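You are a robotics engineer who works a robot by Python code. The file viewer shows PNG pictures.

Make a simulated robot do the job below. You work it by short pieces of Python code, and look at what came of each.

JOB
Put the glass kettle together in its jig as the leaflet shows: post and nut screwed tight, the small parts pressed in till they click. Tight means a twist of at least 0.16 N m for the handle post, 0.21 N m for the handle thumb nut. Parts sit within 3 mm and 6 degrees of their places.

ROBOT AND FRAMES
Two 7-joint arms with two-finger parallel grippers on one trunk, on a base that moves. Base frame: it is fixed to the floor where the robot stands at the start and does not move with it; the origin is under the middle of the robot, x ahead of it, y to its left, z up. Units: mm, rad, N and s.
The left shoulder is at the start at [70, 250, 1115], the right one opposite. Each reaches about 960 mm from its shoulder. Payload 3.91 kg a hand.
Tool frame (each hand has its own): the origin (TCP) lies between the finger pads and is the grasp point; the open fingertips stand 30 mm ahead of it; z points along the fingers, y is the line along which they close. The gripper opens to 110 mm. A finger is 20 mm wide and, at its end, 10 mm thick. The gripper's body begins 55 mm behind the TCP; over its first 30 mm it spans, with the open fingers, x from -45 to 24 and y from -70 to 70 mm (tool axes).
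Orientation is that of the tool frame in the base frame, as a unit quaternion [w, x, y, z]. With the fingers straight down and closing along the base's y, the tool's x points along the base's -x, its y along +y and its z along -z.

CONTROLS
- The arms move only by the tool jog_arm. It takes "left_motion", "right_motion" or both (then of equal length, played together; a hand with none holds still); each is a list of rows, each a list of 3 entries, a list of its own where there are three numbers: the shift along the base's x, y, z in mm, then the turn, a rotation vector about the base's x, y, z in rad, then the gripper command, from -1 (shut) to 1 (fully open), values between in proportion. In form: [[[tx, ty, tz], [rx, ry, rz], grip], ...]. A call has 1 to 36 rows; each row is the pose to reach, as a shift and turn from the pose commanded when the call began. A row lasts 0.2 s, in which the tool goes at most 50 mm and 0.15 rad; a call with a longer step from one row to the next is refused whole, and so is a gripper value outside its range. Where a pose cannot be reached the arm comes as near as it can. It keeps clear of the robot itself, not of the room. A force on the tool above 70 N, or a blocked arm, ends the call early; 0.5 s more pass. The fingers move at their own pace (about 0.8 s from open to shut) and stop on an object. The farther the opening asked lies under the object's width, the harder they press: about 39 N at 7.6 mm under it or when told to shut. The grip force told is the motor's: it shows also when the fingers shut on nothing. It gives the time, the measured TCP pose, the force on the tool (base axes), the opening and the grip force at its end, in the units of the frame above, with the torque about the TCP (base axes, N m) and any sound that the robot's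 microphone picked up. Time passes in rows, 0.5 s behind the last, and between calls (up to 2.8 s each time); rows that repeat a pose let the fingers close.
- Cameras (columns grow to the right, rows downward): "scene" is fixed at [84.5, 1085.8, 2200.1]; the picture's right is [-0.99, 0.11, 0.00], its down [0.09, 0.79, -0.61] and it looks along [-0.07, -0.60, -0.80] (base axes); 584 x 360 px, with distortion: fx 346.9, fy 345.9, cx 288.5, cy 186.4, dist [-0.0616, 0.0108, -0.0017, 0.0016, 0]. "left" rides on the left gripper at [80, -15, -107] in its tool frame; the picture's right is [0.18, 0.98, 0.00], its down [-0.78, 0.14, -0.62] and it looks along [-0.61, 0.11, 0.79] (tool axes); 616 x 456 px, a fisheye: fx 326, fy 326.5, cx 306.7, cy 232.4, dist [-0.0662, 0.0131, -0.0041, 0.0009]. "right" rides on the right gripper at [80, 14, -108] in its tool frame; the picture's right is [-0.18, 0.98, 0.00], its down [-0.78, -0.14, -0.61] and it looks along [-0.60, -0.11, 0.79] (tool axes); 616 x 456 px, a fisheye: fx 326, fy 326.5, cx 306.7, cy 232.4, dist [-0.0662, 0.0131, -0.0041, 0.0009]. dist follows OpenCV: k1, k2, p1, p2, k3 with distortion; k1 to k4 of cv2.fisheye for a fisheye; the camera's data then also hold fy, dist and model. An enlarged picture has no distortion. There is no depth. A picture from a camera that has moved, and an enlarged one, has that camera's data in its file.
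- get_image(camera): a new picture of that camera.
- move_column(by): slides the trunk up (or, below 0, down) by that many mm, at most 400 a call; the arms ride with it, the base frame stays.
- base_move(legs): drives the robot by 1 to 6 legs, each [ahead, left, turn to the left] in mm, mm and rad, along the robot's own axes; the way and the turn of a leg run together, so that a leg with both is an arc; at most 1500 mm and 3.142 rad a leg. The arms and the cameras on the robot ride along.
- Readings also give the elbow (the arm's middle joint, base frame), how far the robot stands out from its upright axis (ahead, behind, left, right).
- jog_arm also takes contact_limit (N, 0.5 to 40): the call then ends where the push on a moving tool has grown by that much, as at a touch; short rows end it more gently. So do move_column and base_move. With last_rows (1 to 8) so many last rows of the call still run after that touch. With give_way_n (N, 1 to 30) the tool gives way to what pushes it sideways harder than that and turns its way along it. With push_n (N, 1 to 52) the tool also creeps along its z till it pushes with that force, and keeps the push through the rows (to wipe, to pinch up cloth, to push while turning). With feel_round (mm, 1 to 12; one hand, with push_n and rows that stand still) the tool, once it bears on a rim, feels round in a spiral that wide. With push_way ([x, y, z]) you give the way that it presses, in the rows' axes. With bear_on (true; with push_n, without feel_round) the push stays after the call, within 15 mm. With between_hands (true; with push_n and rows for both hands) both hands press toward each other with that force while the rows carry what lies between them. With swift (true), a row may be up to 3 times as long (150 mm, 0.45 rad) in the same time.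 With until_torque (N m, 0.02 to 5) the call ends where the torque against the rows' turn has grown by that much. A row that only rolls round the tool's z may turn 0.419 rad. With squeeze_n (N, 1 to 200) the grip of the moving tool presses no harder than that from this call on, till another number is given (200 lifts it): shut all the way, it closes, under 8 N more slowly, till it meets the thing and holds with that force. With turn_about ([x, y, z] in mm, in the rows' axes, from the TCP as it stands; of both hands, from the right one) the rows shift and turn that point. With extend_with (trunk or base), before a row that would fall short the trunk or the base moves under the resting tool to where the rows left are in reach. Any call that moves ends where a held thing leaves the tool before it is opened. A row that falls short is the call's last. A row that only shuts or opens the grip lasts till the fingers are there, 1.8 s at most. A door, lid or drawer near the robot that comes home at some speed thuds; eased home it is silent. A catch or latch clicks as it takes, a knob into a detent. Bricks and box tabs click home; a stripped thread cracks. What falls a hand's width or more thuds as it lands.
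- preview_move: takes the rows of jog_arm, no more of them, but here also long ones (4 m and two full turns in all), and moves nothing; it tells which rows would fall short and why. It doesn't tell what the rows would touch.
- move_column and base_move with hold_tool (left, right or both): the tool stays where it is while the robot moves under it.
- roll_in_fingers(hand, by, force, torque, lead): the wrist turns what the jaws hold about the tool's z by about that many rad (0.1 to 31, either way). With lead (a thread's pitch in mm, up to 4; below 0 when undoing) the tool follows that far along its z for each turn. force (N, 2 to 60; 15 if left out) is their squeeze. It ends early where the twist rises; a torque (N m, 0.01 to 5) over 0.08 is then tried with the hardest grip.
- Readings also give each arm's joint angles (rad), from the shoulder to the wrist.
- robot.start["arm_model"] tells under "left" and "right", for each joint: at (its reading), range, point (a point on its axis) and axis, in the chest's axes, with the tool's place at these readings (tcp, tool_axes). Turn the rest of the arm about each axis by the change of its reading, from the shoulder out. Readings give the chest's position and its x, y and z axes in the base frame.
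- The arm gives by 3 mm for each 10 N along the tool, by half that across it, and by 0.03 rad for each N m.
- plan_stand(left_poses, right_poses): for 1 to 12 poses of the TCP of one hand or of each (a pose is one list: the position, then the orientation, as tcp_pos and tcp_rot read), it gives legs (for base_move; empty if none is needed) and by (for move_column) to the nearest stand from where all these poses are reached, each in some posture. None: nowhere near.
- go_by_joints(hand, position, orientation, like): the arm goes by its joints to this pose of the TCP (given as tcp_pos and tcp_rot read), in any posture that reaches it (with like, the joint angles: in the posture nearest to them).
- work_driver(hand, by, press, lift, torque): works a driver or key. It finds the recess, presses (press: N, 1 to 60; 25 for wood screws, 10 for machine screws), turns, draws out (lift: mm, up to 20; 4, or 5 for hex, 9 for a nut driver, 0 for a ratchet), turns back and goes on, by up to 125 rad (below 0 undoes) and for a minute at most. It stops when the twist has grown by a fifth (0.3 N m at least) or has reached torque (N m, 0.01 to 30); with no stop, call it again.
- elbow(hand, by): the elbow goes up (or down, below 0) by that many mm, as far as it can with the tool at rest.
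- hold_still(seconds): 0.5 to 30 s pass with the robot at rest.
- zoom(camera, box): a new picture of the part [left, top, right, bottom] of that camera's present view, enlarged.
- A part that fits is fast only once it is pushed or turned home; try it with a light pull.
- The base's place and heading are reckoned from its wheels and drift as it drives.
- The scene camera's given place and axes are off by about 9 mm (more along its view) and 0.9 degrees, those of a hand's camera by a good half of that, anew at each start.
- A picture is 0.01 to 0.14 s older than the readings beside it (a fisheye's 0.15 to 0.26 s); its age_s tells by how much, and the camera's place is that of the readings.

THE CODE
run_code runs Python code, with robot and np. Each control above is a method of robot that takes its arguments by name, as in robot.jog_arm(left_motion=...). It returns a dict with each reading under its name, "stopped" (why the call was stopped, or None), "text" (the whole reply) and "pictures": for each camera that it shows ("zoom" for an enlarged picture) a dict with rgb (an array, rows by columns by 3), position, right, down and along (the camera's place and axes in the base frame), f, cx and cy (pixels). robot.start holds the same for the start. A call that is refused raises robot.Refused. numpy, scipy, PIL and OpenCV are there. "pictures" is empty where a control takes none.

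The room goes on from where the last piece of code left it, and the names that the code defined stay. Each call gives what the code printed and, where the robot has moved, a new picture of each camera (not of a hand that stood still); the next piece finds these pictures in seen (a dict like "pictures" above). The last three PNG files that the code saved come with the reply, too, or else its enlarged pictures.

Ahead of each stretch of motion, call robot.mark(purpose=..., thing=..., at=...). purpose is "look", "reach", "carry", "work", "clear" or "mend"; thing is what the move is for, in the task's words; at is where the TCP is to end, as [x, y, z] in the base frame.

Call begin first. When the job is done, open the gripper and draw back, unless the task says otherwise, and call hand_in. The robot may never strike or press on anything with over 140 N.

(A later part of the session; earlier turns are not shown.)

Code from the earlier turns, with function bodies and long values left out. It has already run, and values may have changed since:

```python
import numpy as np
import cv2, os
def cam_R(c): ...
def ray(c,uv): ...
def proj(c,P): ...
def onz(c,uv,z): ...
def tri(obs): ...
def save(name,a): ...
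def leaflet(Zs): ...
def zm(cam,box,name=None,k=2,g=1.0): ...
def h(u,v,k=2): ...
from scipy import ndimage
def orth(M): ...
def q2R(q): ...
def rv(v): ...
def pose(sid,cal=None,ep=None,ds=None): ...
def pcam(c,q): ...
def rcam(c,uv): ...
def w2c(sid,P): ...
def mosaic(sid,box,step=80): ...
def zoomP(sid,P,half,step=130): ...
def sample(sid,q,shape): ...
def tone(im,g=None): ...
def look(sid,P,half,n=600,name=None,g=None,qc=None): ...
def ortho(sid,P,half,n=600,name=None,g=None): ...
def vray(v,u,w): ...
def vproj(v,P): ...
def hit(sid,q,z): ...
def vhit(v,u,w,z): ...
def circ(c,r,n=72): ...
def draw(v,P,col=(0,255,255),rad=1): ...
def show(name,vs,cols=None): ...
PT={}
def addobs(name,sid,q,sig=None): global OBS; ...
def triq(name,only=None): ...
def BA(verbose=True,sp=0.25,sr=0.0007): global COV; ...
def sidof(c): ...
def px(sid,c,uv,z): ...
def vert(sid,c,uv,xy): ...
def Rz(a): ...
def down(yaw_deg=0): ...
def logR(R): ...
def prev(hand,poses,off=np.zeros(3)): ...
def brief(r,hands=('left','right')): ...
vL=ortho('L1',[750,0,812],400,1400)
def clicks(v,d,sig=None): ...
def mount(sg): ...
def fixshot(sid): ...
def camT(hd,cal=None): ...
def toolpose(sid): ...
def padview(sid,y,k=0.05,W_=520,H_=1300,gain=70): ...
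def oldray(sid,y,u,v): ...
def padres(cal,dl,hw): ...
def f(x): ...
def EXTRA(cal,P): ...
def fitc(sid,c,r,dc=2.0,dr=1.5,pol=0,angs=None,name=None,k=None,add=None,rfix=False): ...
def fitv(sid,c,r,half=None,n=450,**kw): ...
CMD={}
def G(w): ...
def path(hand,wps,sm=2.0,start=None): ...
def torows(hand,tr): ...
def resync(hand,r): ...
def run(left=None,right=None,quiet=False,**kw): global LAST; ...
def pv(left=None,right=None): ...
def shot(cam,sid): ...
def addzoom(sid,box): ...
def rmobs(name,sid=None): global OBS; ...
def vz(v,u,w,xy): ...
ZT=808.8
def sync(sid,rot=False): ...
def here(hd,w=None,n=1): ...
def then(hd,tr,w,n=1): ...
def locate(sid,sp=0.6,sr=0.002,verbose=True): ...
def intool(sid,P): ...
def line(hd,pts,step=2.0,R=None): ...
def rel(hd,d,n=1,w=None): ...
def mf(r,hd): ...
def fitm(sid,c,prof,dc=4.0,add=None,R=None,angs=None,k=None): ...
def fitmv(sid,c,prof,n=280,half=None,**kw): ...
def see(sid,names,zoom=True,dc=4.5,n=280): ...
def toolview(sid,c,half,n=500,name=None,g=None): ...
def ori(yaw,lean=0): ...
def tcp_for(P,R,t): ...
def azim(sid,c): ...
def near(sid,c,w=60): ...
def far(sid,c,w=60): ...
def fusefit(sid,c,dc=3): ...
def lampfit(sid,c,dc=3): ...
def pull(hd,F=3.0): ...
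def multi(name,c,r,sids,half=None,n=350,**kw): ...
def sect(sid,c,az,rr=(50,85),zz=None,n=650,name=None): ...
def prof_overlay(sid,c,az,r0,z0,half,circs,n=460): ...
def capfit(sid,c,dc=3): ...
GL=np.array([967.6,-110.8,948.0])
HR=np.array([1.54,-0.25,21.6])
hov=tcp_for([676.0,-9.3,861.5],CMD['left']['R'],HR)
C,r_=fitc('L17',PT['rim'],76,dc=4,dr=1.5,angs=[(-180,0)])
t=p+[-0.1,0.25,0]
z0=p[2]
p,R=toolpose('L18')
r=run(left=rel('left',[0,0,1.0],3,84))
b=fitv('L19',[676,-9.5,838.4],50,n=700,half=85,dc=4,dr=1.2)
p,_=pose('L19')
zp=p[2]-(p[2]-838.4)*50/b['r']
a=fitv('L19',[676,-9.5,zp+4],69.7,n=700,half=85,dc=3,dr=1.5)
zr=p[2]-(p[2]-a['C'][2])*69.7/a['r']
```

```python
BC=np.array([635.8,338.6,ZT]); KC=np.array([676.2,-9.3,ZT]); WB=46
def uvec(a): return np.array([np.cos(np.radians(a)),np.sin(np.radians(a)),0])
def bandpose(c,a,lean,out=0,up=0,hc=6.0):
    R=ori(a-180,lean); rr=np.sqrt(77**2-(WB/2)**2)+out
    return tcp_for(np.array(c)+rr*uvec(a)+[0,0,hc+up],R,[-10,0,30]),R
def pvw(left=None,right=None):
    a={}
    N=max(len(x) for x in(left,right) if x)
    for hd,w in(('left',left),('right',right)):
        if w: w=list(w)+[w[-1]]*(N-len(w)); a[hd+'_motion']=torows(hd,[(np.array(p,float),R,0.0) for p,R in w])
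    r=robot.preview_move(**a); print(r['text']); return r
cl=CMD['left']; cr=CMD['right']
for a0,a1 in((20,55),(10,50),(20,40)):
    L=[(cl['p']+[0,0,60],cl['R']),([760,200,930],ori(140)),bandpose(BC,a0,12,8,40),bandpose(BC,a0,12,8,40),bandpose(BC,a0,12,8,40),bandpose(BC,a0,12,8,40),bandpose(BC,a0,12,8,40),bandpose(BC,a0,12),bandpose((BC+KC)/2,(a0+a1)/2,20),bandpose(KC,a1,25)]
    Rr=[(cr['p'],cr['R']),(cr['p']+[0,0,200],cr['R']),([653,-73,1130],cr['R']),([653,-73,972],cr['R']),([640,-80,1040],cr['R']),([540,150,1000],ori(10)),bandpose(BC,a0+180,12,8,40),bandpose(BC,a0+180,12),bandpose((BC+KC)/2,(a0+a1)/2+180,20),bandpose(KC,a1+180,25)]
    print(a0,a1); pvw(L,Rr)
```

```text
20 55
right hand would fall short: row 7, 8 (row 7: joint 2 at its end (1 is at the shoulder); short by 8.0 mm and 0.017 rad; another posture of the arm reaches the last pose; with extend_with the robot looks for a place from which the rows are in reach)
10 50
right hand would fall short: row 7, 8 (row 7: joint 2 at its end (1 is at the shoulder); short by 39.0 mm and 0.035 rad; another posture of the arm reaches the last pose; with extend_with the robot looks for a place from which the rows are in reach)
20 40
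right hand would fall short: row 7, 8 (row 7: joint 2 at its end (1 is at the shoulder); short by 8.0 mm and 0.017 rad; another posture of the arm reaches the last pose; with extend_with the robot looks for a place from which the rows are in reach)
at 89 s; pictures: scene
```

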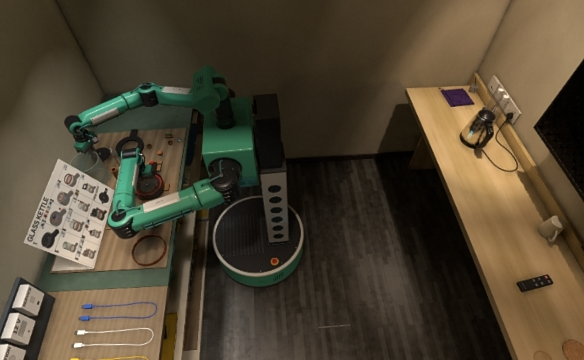

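```python
def rayv(v,u,w): return vray(v,u,w)
addobs('basket','L1',vray(vL,320,923),0.002) if False else None
vs=[ortho(s,[630,185,895],75,450,s) for s in('L1','L0','S4','R0','L10','L14')]
show('a',vs,3)
for a0,a1 in((25,55),(28,55)):
    L=[(cl['p']+[0,0,60],cl['R']),([760,200,930],ori(140)),bandpose(BC,a0,12,8,40),bandpose(BC,a0,12,8,40),bandpose(BC,a0,12,8,40),bandpose(BC,a0,12,8,40),bandpose(BC,a0,12,8,40),bandpose(BC,a0,12),bandpose((BC+KC)/2,(a0+a1)/2,20),bandpose(KC,a1,25)]
    Rr=[(cr['p'],cr['R']),(cr['p']+[0,0,200],cr['R']),([653,-73,1130],cr['R']),([653,-73,972],cr['R']),([640,-80,1040],cr['R']),([540,150,1000],ori(10)),bandpose(BC,a0+180,12,8,40),bandpose(BC,a0+180,12),bandpose((BC+KC)/2,(a0+a1)/2+180,20),bandpose(KC,a1+180,25)]
    print(a0,a1); pvw(L,Rr)
```

```text
25 55
every row is in reach
28 55
every row is in reach
at 89 s; pictures: scene, a.png
```

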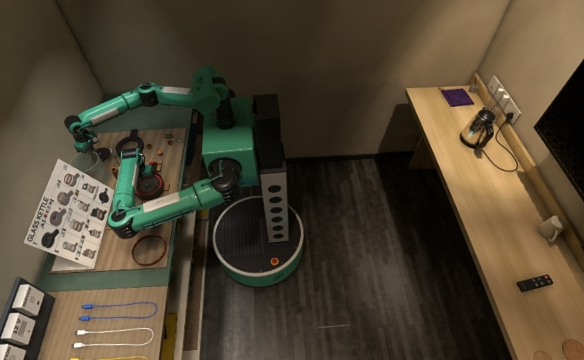

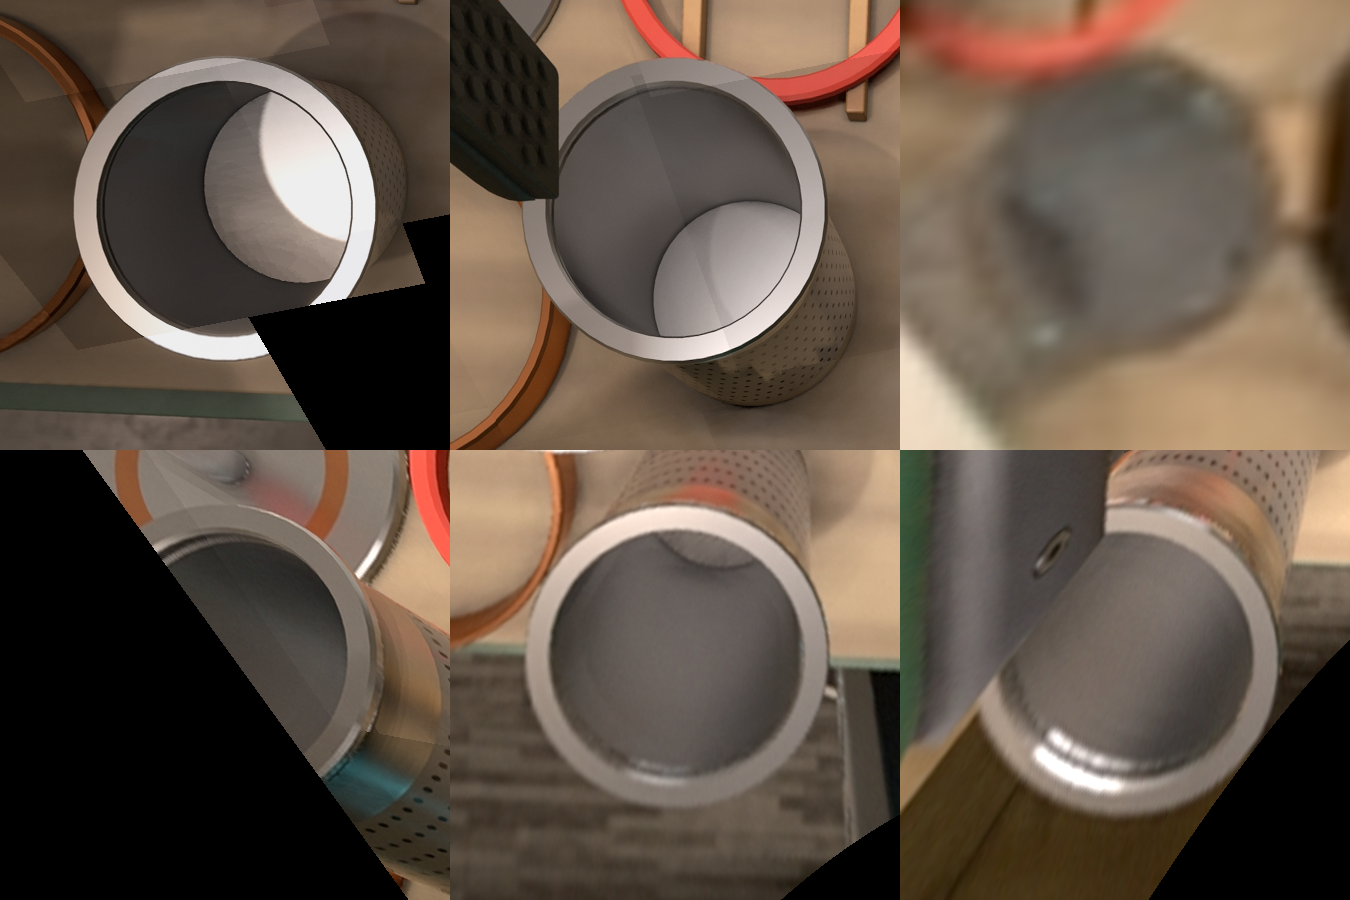

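```python
sync('L19')
shot('right','R22'); mosaic('R22',[290,20,616,290],110)
b=fitv('R22',GL,69.2,n=500,half=85,dc=5,dr=.6); HG=intool('R22',b['C']); print(HG)
sync('R22'); AXG=toolpose('R22')[1].T@np.array([0,0,-1.])
RG=CMD['right']['R']
def gpos(x,y,zb): return tcp_for([x,y,zb+139.2],RG,HG)
robot.mark(purpose='carry',thing='glass into the base (left hand goes on to the band)',at=gpos(676,-9,844).round(0).tolist())
cl=CMD['left']
tl=path('left',[(cl['p']+[0,0,58],None,None,24),([760,200,940],ori(145),WB,40),(*bandpose(BC,25,12,8,45),WB,30)])
p=CMD['right']['p']
tr=path('right',[(p+[0,0,12],None,None,8),(p+[0,0,208],None,None,34),(gpos(800,-100,1017),None,None,36),(gpos(730,-50,1005),None,None,34),(gpos(677,-10,915),None,None,30),(gpos(676.2,-9.3,862),None,None,16)])
if pv(tl,tr):
    r=run(tl,tr); shot('right','R23'); shot('left','L20')
```

```text
R22 [ 967.29 -112.49  948.  ] r 68.30
[ -0.90837975  66.24330717 -10.19277279]
preview 24 rows: every row is in reach
left rows 24 meas-cmd [-1.7  1.4 -1.4] [-0.0092  0.0019  0.0022]
right rows 24 meas-cmd [-1.7 -0.2  1.1] [-0.0046 -0.0032  0.0013]
t=94.6 stopped=None
 left p=[722.5 381.2 885.7] F=[-0.6 -0.6  0.3] M=[-0.01  0.    0.  ] w=46.3 gf=0.1
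 right p=[651.  -71.4 992.1] F=[-0.1  0.6 -4.8] M=[-0.3   0.13  0.  ] w=3.7 gf=39.0
  >> left joints allow a turn about the tool's z of: [4.014, -1.92] | right joints allow a turn about the tool's z of: [4.887, -1.571]
at 95 s; pictures: scene, right, left, 623_zoom.png, 624_zoom.png, 625_zoom.png
```

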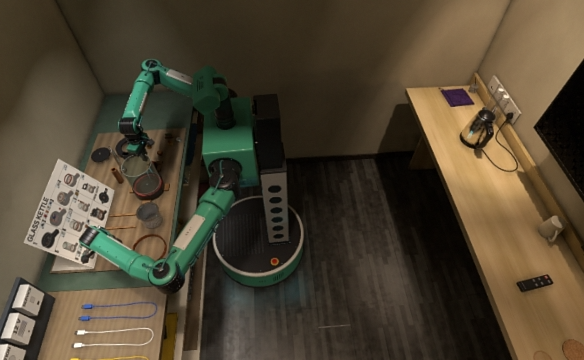

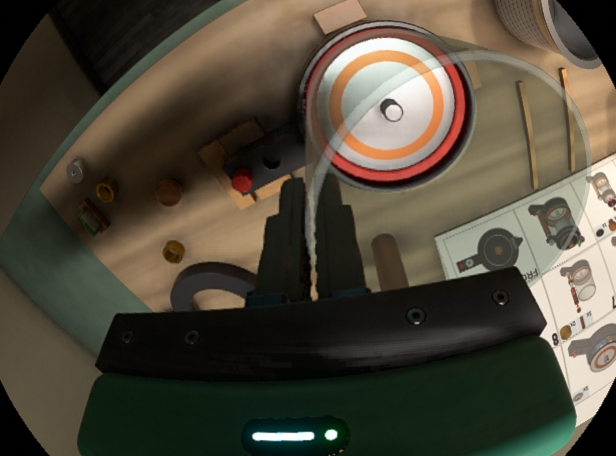

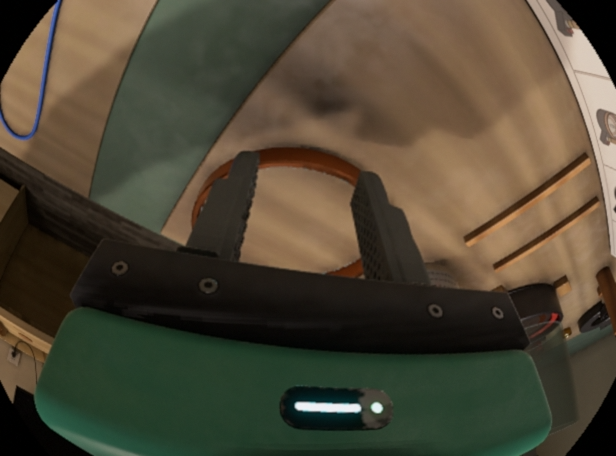

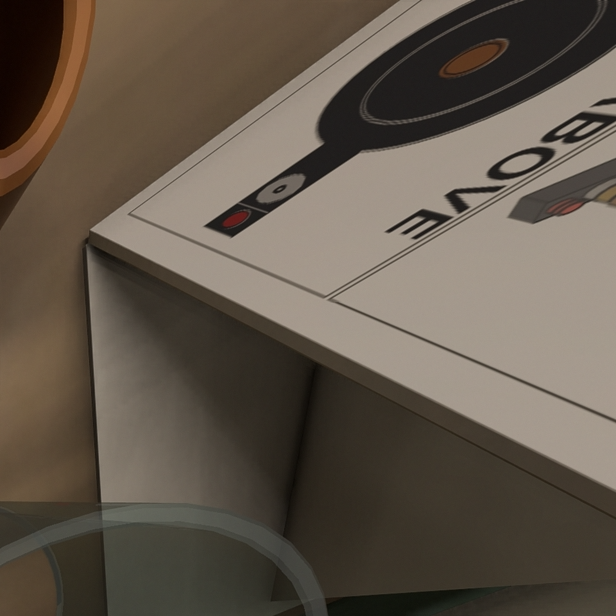

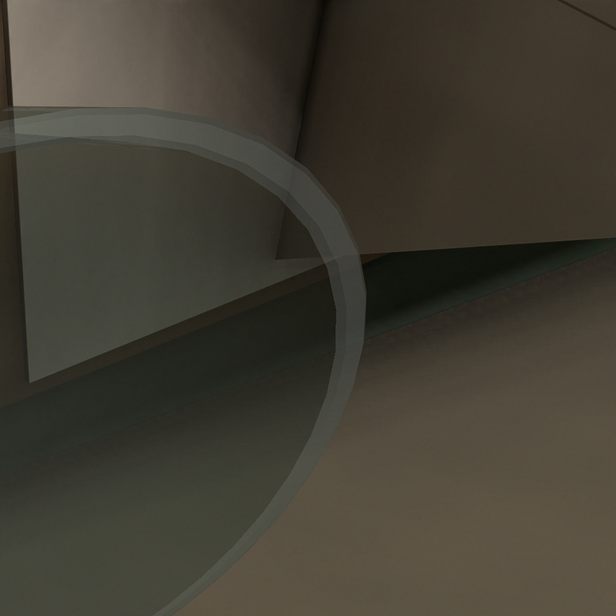

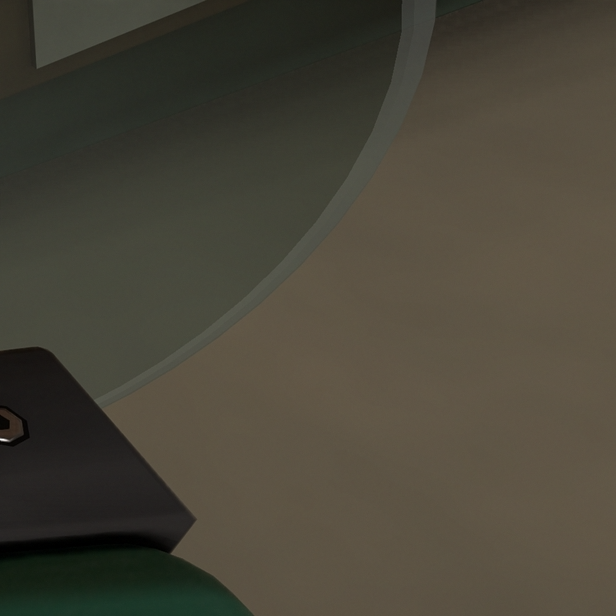

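```python
mosaic('R23',[290,10,490,200],70); mosaic('R23',[490,40,616,290],110); mosaic('R23',[290,200,400,300],110); mosaic('R23',[195,110,300,210],100)
shot('scene','S5'); mosaic('S5',[115,150,175,205],60)
p,R=toolpose('R23'); top=p+R@HG; print(top)
a=fitv('R23',top,69.2,n=700,half=85,dc=4,dr=1.0)
b=fitv('R23',[676,-9.5,838.6],50,n=700,half=85,dc=5,dr=1.0)
c=ortho('R23',[676,-9.5,862.5],85,700,'a'); d=ortho('S5',[676,-9.5,862.5],85,700,'b')
show('a',[a,b,c,d],2)
```

```text
[ 673.69569606   -8.25384011 1002.40200703]
R23 [ 673.3   -8.1 1002.4] r 68.05
R23 [673.86  -9.48 838.6 ] r 49.69
at 95 s; pictures: a.png
```

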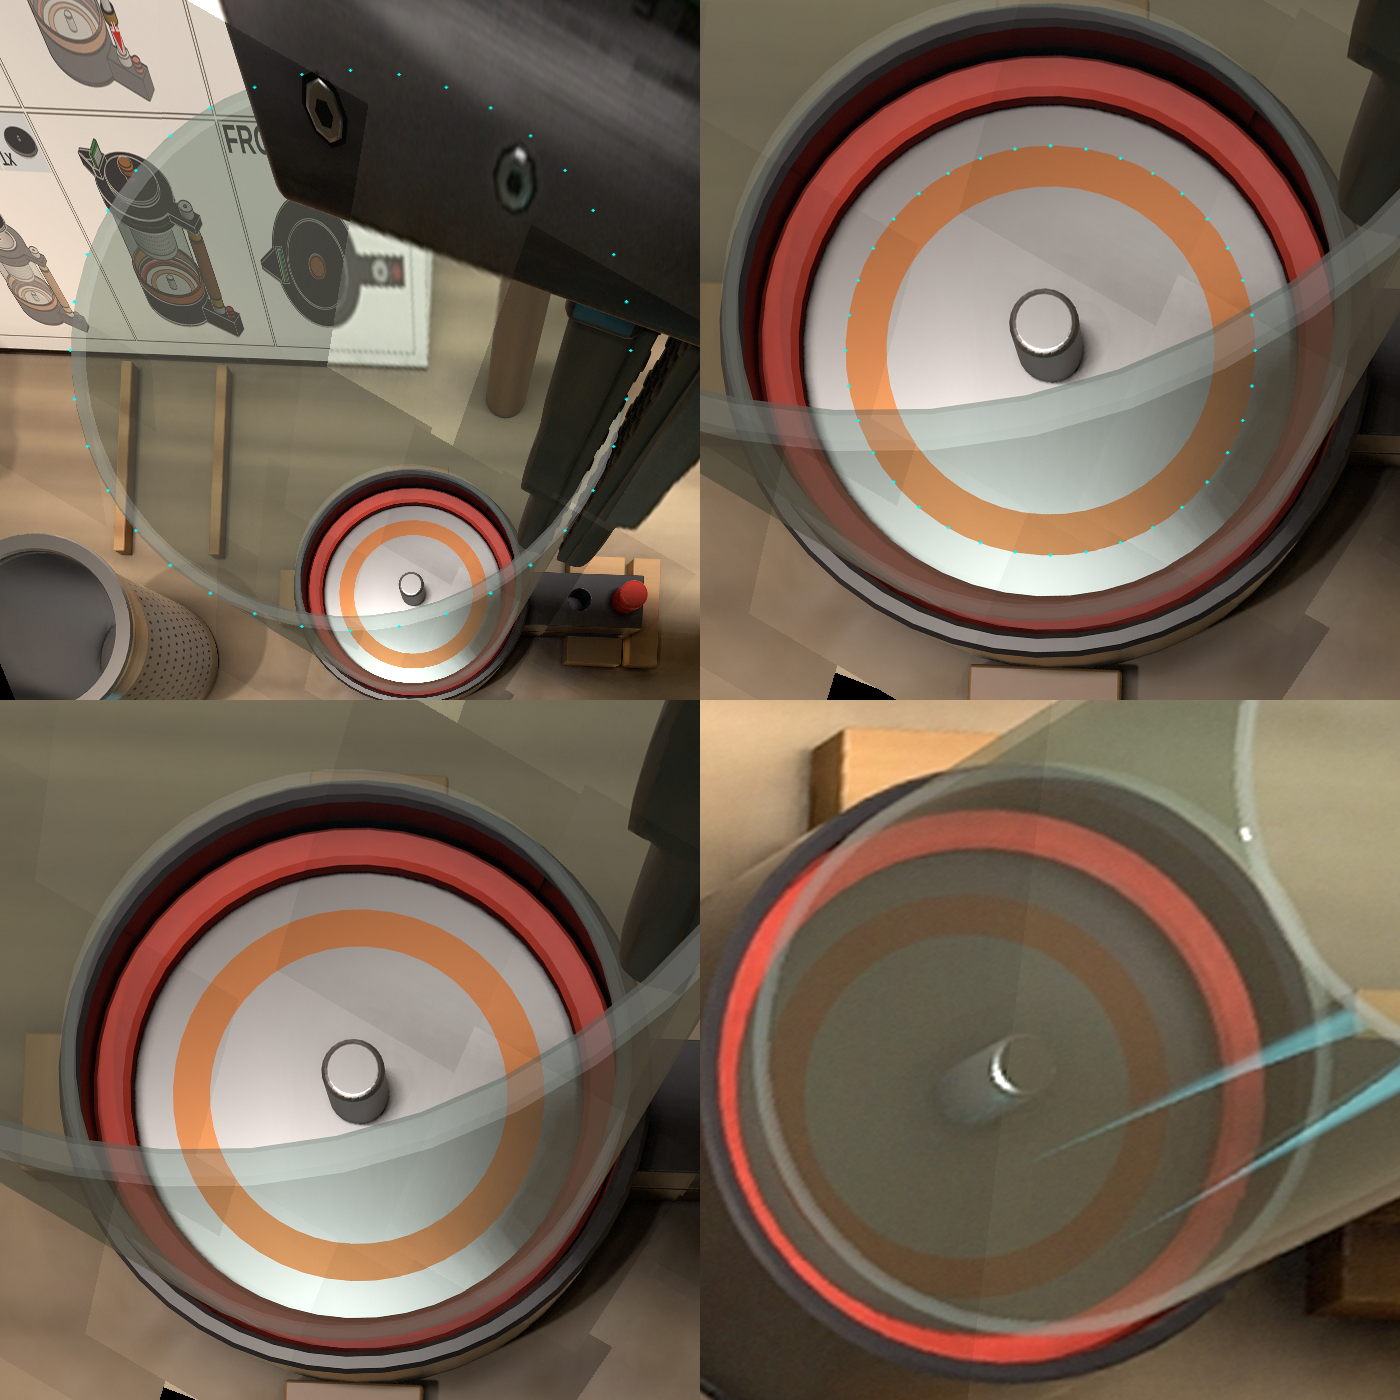

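```python
def scalefix(sid,C,r_fit,r_true):
    p,_=pose(sid); return p+(np.array(C)-p)*r_true/r_fit
T_=scalefix('R23',a['C'],a['r'],69.15); print('top',T_)
PLc=scalefix('R23',b['C'],b['r'],50.0); print('plate',PLc)
g1=fitv('R23',[675,-8,861.5],69.2,n=700,half=85,dc=3,dr=.8); print('foot',scalefix('R23',g1['C'],g1['r'],69.15))
r1=fitv('R23',[674.3,-9.5,PLc[2]+12.8],76,n=700,half=85,dc=2,dr=.5)
g2=fitv('S5',[675,-8,862.5],67.4,n=700,half=85,dc=3,dr=2)
r2=fitv('S5',[676,-9.3,851.4],76,n=700,half=85,dc=2,dr=.5)
show('a',[g1,r1,g2,r2],2)
```

```text
top [ 674.800348     -7.72950668 1000.90220371]
plate [674.44834934  -9.34741216 836.98625601]
R23 [675.33  -8.32 861.5 ] r 69.70
foot [674.57334026  -8.50081057 863.35439575]
R23 [674.46  -9.62 849.79] r 75.98
S5 [676.14  -7.19 862.5 ] r 66.22
S5 [675.05  -8.15 851.4 ] r 76.02
at 95 s; pictures: a.png
```

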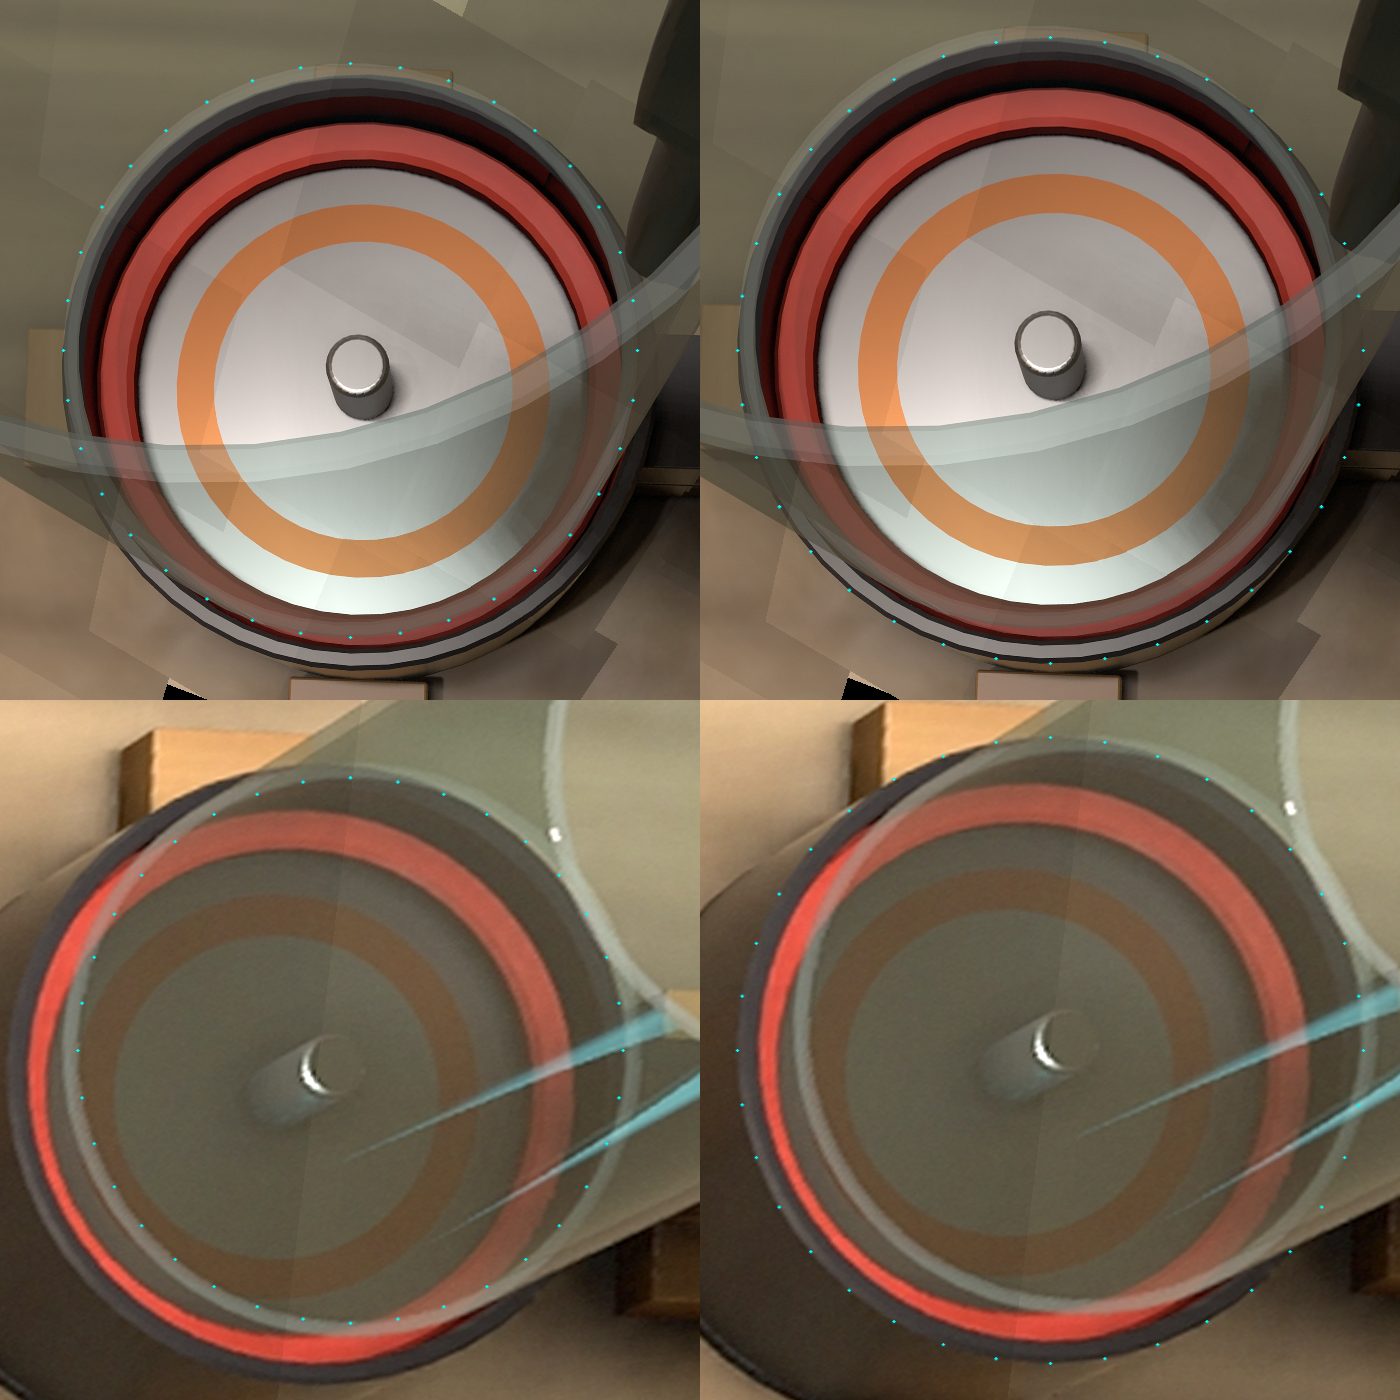

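```python
sync('R23')
p=CMD['right']['p']; t=p+[-0.6,-1.25,0]; z0=p[2]
r=run(right=line('right',[t-[0,0,4],t-[0,0,26]],4.0),contact_limit=7)
print('travel',z0-r['right_tcp_pos'][2])
shot('right','R24'); mosaic('R24',[285,10,490,210],70); mosaic('R24',[490,40,616,290],125)
p,R=toolpose('R24')
a=fitv('R24',p+R@(HG+[0,0,1.6]),69.2,n=450,half=85,dc=3,dr=1.0); T_=scalefix('R24',a['C'],a['r'],69.15)
b=fitv('R24',[674.5,-9.4,837],50,n=900,half=85,dc=4,dr=1.0); PLc=scalefix('R24',b['C'],b['r'],50.0); print(T_,PLc,T_-PLc)
show('a',[b])
```

```text
right rows 8 meas-cmd [ 1.8 -0.   9.5] [-0.001  -0.0059  0.0013]
t=96.8 stopped=stopped in row 8 (right hand): the force on the tool changed by as much as was asked; the commanded pose now lies on the row's line, as far along as the tool got
 right p=[651.6 -71.6 975.9] F=[ 0.9 -1.  -2.5] M=[-0.17  0.14 -0.02] w=3.7 gf=39.1
  >> right joints allow a turn about the tool's z of: [4.887, -1.571] | stopped in row 8 (right hand): the force on the tool changed by as much as was asked; the commanded pose now lies on the row's line, as far along as the tool got
travel 16.468185109370324
R24 [675.57  -9.56 983.35] r 69.46
R24 [675.19 -10.06 837.  ] r 50.07
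[675.14643638  -9.66038317 983.7645516 ] [675.04577246 -10.09739598 837.36036605] [  0.10066392   0.4370128  146.40418555]
at 97 s; pictures: scene, right, a.png
```

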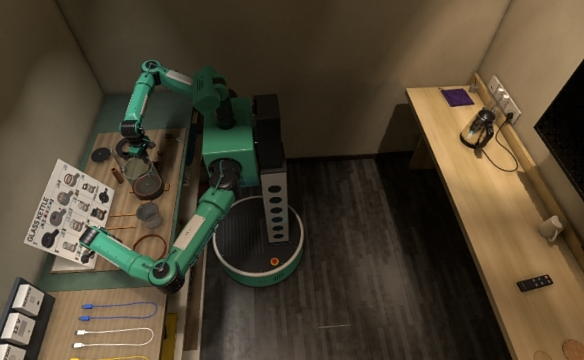

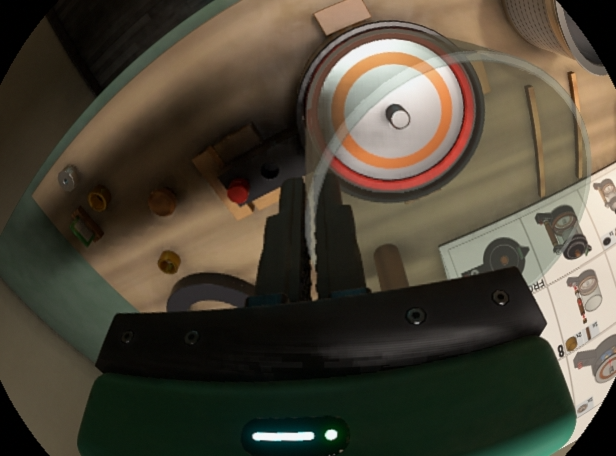

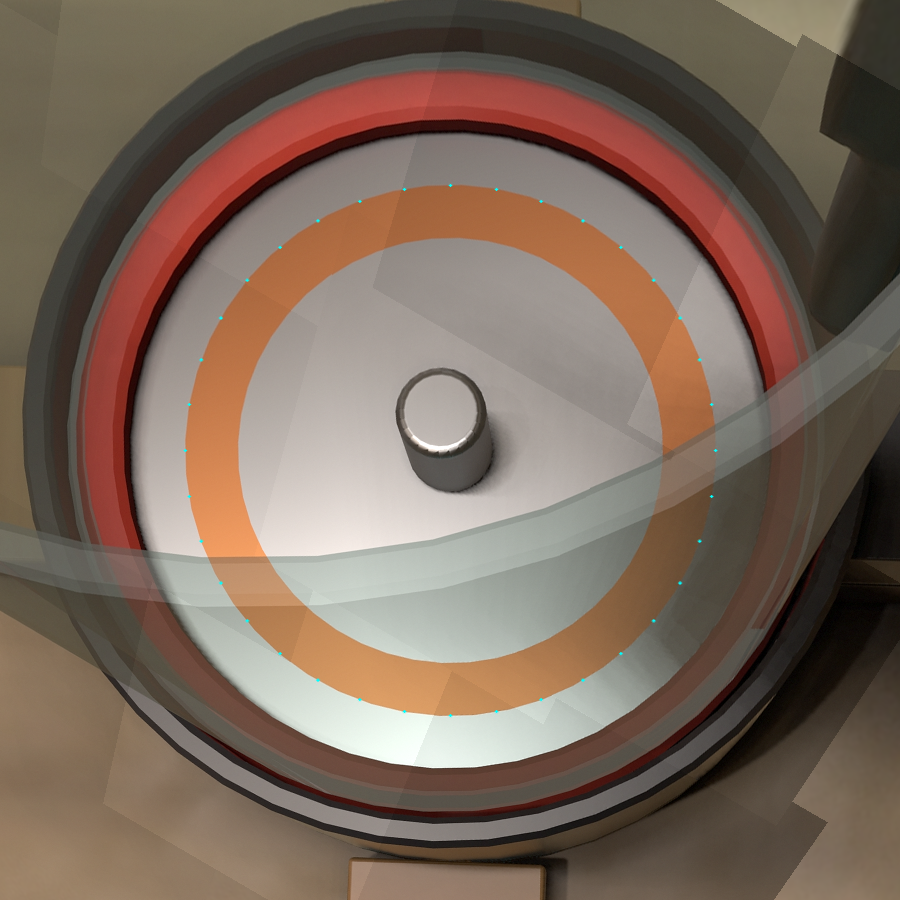

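```python
robot.mark(purpose='clear',thing='glass',at=[651,-72,976])
r=run(right=rel('right',[0,0,-0.6],1,22),quiet=True)
sync('R24')
pb,Rb=bandpose(BC,205,12,8,45)
robot.mark(purpose='reach',thing='copper band, with both hands',at=bandpose(BC,205,12)[0].round(0).tolist())
p=CMD['right']['p']
tr=path('right',[(p+[0,0,68],None,None,26),([560,110,1030],ori(5,6),WB,44),([pb[0],pb[1]-8,960],Rb,WB,44),(pb,Rb,WB,24)])
if pv(None,tr):
    r=run(right=tr); shot('right','R25'); shot('left','L21'); print(r['right_elbow'],r['right_joint angles'],r['left_elbow'],r['left_joint angles'])
```

```text
preview 17 rows: every row is in reach
right rows 17 meas-cmd [ 2.3 -0.5 -1.6] [-0.0005 -0.0041  0.0012]
t=101.6 stopped=None
 right p=[549.7 296.9 885.5] F=[-0.1 -0.4  0.2] M=[-0.01 -0.02 -0.02] w=45.6 gf=0.1
  >> right joints allow a turn about the tool's z of: [4.712, -1.222]
[602.0, -74.1, 1139.5] [1.658, -0.408, -1.73, 1.492, -1.695, 1.363, -1.653] [445.1, 594.7, 1104.4] [1.541, 1.098, -1.628, 1.719, -1.41, 1.588, 1.054]
at 102 s; pictures: scene, right
```

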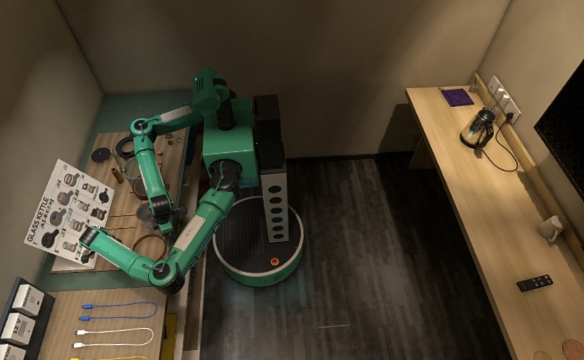

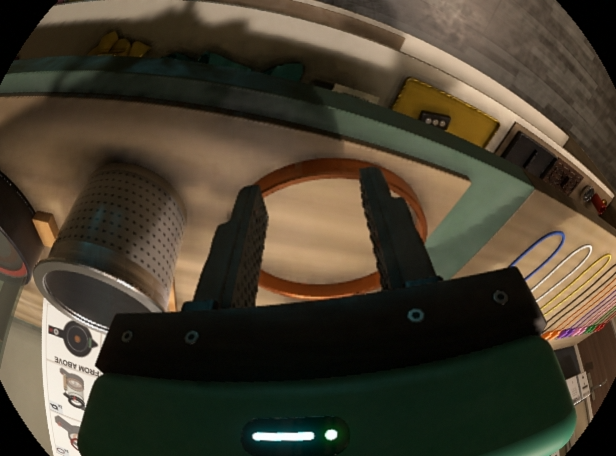

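```python
mosaic('R25',[235,145,445,305],75); mosaic('L21',[180,135,390,290],75)
a=fitv('R25',[635.8,338.6,823],75.3,n=700,half=95,dc=5,dr=2.0)
b=fitv('L21',[635.8,338.6,823],75.3,n=700,half=95,dc=5,dr=2.0)
c=look('R25',a['C']+76*uvec(205)-[0,0,7],16,700,'a'); d=look('L21',b['C']+76*uvec(25)-[0,0,7],16,700,'b')
for v,C in((c,a['C']),(d,b['C'])):
    for (r_,dz),col in zip([(75.3,0),(72.3,0),(77,-1.7),(77,-12.3)],[(0,255,255),(255,255,0),(255,0,255),(0,255,0)]): draw(v,circ(C+[0,0,dz],r_,240),col)
show('a',[a,b,c,d],2)
```

```text
R25 [637.   337.32 823.  ] r 76.28
L21 [634.02 336.29 823.  ] r 77.16
at 102 s; pictures: a.png
```

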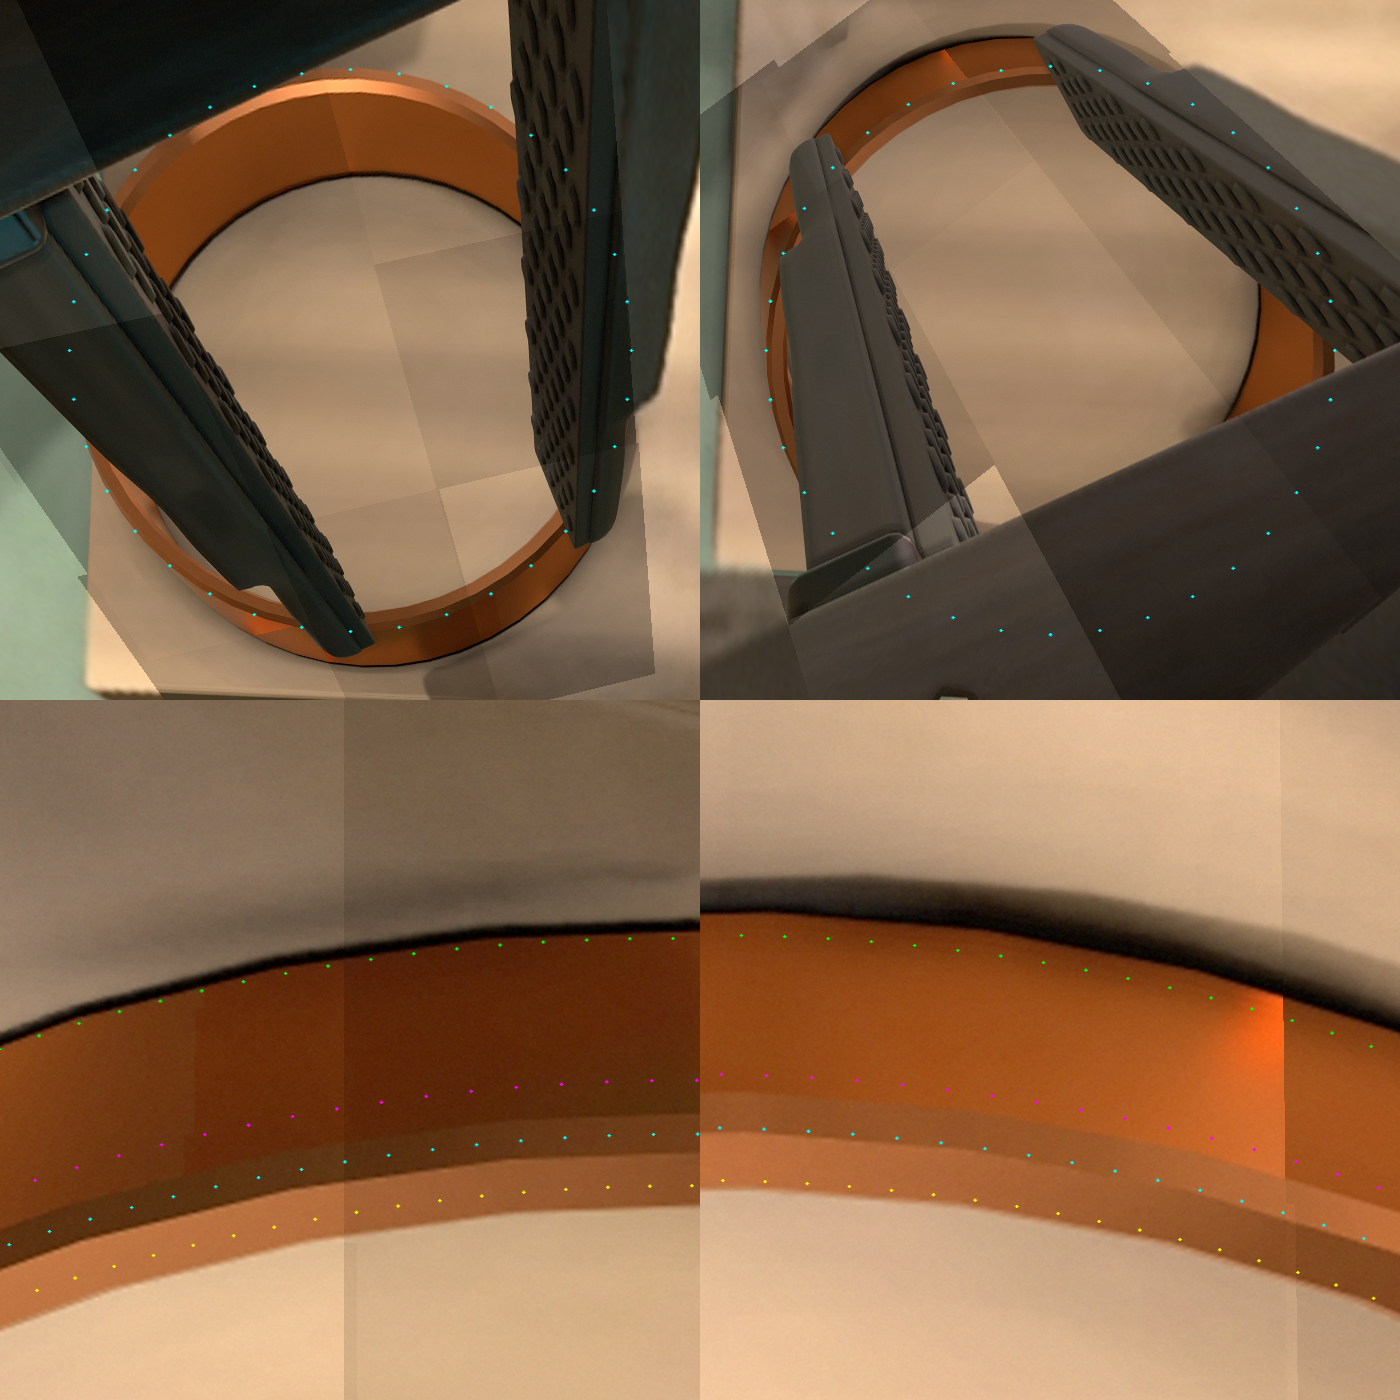

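```python
def fit3(sid,c,prof,dc=3.0,dz=3.0,tilt=False,n=1000,axis=None,verbose=True):
    "3D place of a stack of coaxial circles [(r,dz,pol,angs?)]; works in a view aimed at the thing"
    c=np.array(c,float); rm=max(np.hypot(a[0],a[1]) for a in prof); half=rm*1.25+dc+3
    v=look(sid,c,half,n); gx,gy=np.meshgrid(np.arange(n)-n/2,np.arange(n)-n/2)
    q=(v['a']+gx[...,None]/v['f']*v['x']+gy[...,None]/v['f']*v['y']).reshape(-1,3)
    im=np.log(np.maximum(sample(sid,q,(n,n)),0)+12); k=2*half/n
    B=np.eye(3) if axis is None else rv(np.cross([0,0,1.],axis)/max(np.linalg.norm(np.cross([0,0,1.],axis)),1e-9)*np.arccos(np.clip(axis[2],-1,1)))
    P=[];Tn=[]
    for pr in prof:
        aa=np.radians(np.arange(0,360,3.) if len(pr)<4 or pr[3] is None else np.concatenate([np.arange(a0,a1,2.) for a0,a1 in pr[3]]))
        P.append(np.c_[pr[0]*np.cos(aa),pr[0]*np.sin(aa),0*aa+pr[1]]); Tn.append(np.c_[-np.sin(aa),np.cos(aa),0*aa])
    P=np.vstack(P)@B.T; Tn=np.vstack(Tn)@B.T
    t2=vproj(v,c+P+0.1*Tn)-vproj(v,c+P); t2/=np.linalg.norm(t2,axis=1,keepdims=True); n2=np.c_[t2[:,1],-t2[:,0]]
    p,R=pose(sid); M=R@np.stack([v['x'],v['y'],v['a']],1); los=(c-p)/np.linalg.norm(c-p)
    e1=np.cross(los,[0,0,1.]); e1/=max(np.linalg.norm(e1),1e-9); e2=np.cross(los,e1)
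    base=max(1.0,np.linalg.norm(p-c)/1500/k*0.9)
    def grads(sm): return (np.stack([ndimage.gaussian_filter(im[...,i],sm,order=(0,1)) for i in range(3)],-1),np.stack([ndimage.gaussian_filter(im[...,i],sm,order=(1,0)) for i in range(3)],-1))
    def place(X):
        C=c+X[:,0:1]*e1+X[:,1:2]*e2+X[:,2:3]*los
        W_=P[None]+np.cross(np.c_[X[:,3:5],0*X[:,0]][:,None,:],P[None])
        return C,C[:,None,:]+W_
    def score(X,Gd):
        out=[]
        for i in range(0,len(X),1500):
            Q=(place(X[i:i+1500])[1]-p)@M; u=(Q[...,0]/Q[...,2]*v['f']+n/2).astype(np.float32); w=(Q[...,1]/Q[...,2]*v['f']+n/2).astype(np.float32)
            a_=cv2.remap(Gd[0],u,w,cv2.INTER_LINEAR); b_=cv2.remap(Gd[1],u,w,cv2.INTER_LINEAR)
            g=np.linalg.norm(a_*n2[:,0:1]+b_*n2[:,1:2],axis=-1); t=np.linalg.norm(a_*t2[:,0:1]+b_*t2[:,1:2],axis=-1)
            out.append(np.sqrt(np.maximum(g-t,0)).mean(1))
        return np.concatenate(out)
    sm=max(base,0.2/k); Gd=grads(sm); st=max(sm*k,dc/16); o=np.arange(-dc,dc+1e-6,st); oz=np.linspace(-dz,dz,13) if dz else [0.]
    g=np.stack(np.meshgrid(o,o,oz,[0.],[0.]),-1).reshape(-1,5); b=g[score(g,Gd).argmax()]
    Gd=grads(base); S_=np.array([st,st,dz/5,0.008*tilt,0.008*tilt]); rng=np.random.default_rng(0)
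    for it in range(14):
        g=b+rng.normal(size=(500,5))*S_; g[0]=b; s=score(g,Gd); ix=np.argsort(-s)[:12]; b=g[ix].mean(0); S_*=0.75
    C,W_=place(b[None]); v['C']=C[0]; v['ax']=(B[:,2]+np.cross([b[3],b[4],0],B[:,2])); v['pts']=W_[0]
    draw(v,W_[0][::4])
    if verbose: print(sid,'C',C[0].round(2),'d',(C[0]-c).round(2),'axis',v['ax'].round(4) if tilt else '','score %.3f'%s.max())
    return v
def small(v,n): return cv2.resize(v['im'],(n,n),interpolation=cv2.INTER_AREA)
def bandprof(sid,c): return [(74.8,0,0),(71.7,0,0,near(sid,c,70)+far(sid,c,70)),(76,-1.2,0,near(sid,c,60)),(76,-14.8,0,near(sid,c,60)),(70.5,-1.2,0,far(sid,c,70)),(70.5,-14.8,0,far(sid,c,60))]
c0=[635.8,338.6,824.8]
a=fit3('R25',c0,bandprof('R25',c0),dc=4,dz=6,n=1400); b=fit3('L21',c0,bandprof('L21',c0),dc=4,dz=6,n=1400); c=fit3('L7',c0,bandprof('L7',c0),dc=4,dz=6,n=1400)
BR_,BL_=a['C'],b['C']
save('a.png',a['im'][300:1100]); save('b.png',b['im'][300:1100])
```

```text
R25 C [636.64 337.35 824.19] d [ 0.84 -1.25 -0.61] axis  score 0.346
L21 C [636.41 337.69 826.23] d [ 0.61 -0.91  1.43] axis  score 0.192
L7 C [636.84 337.95 824.29] d [ 1.04 -0.65 -0.51] axis  score 0.446
at 102 s; pictures: a.png, b.png
```

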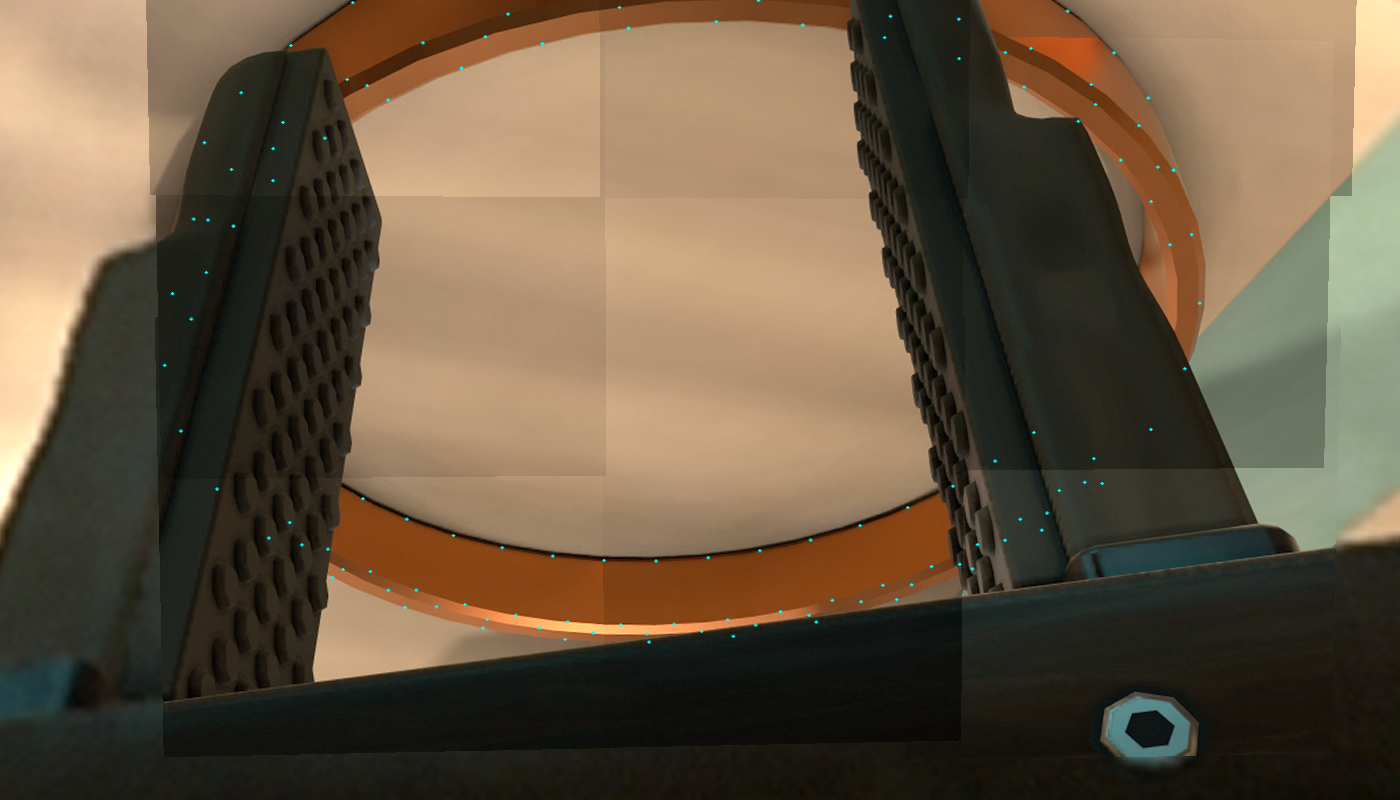

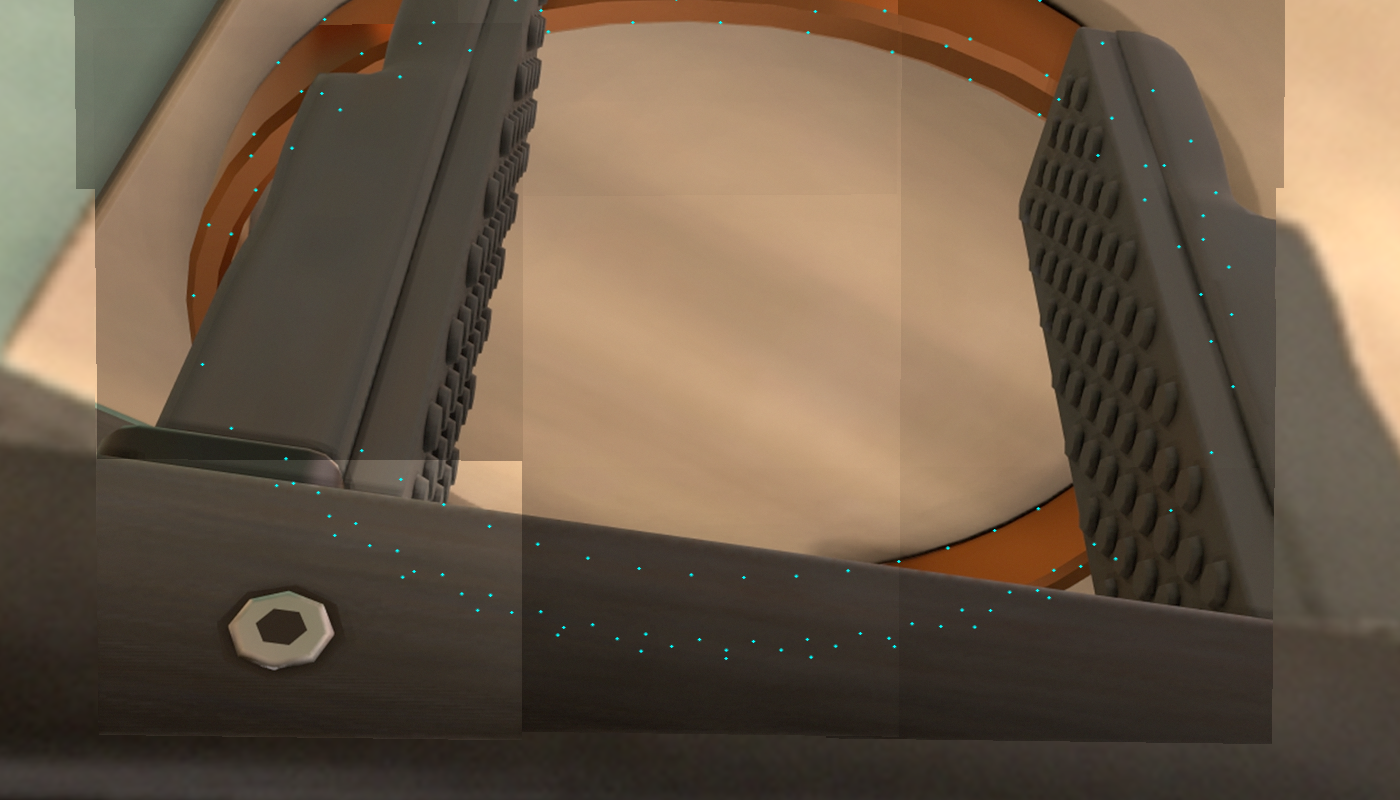

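```python
def bandpose(c,a,lean,out=0,up=0,hc=7.0):
    R=ori(a-180,lean); rr=np.sqrt(76**2-(WB/2)**2)+out
    return tcp_for(np.array(c)+rr*uvec(a)+[0,0,hc+up],R,[-10,0,30]),R
sync('R25'); sync('L21')
cR=BR_-[0,0,16]; cL=BL_-[0,0,16]
tl=path('left',[(*bandpose(cL,25,12,7,14),None,14),(*bandpose(cL,25,12,2,0),None,7)])
tr=path('right',[(*bandpose(cR,205,12,7,14),None,14),(*bandpose(cR,205,12,2,0),None,7)])
if pv(tl,tr):
    r=run(tl,tr,contact_limit=6); shot('right','R26'); shot('left','L22')
    print(r['right_joint angles'])
```

```text
preview 7 rows: every row is in reach
left rows 7 meas-cmd [-0.4 -1.1 -1.6] [-0.0092  0.0019  0.0022]
right rows 7 meas-cmd [0.6 0.4 3.2] [-0.0005 -0.0041  0.0012]
t=104.0 stopped=None
 left p=[718.  374.8 842.9] F=[-0.4 -0.2  0.1] M=[ 0.   -0.01  0.01] w=46.3 gf=0.1
 right p=[555.3 299.5 845.7] F=[-0.1 -0.7 -0.2] M=[-0.02  0.01 -0.01] w=45.6 gf=0.1
  >> left joints allow a turn about the tool's z of: [4.014, -1.92] | right joints allow a turn about the tool's z of: [3.142, -1.222]
[1.511, -0.408, -1.751, 1.45, -1.826, 1.384, -1.676]
at 104 s; pictures: scene, right, left
```

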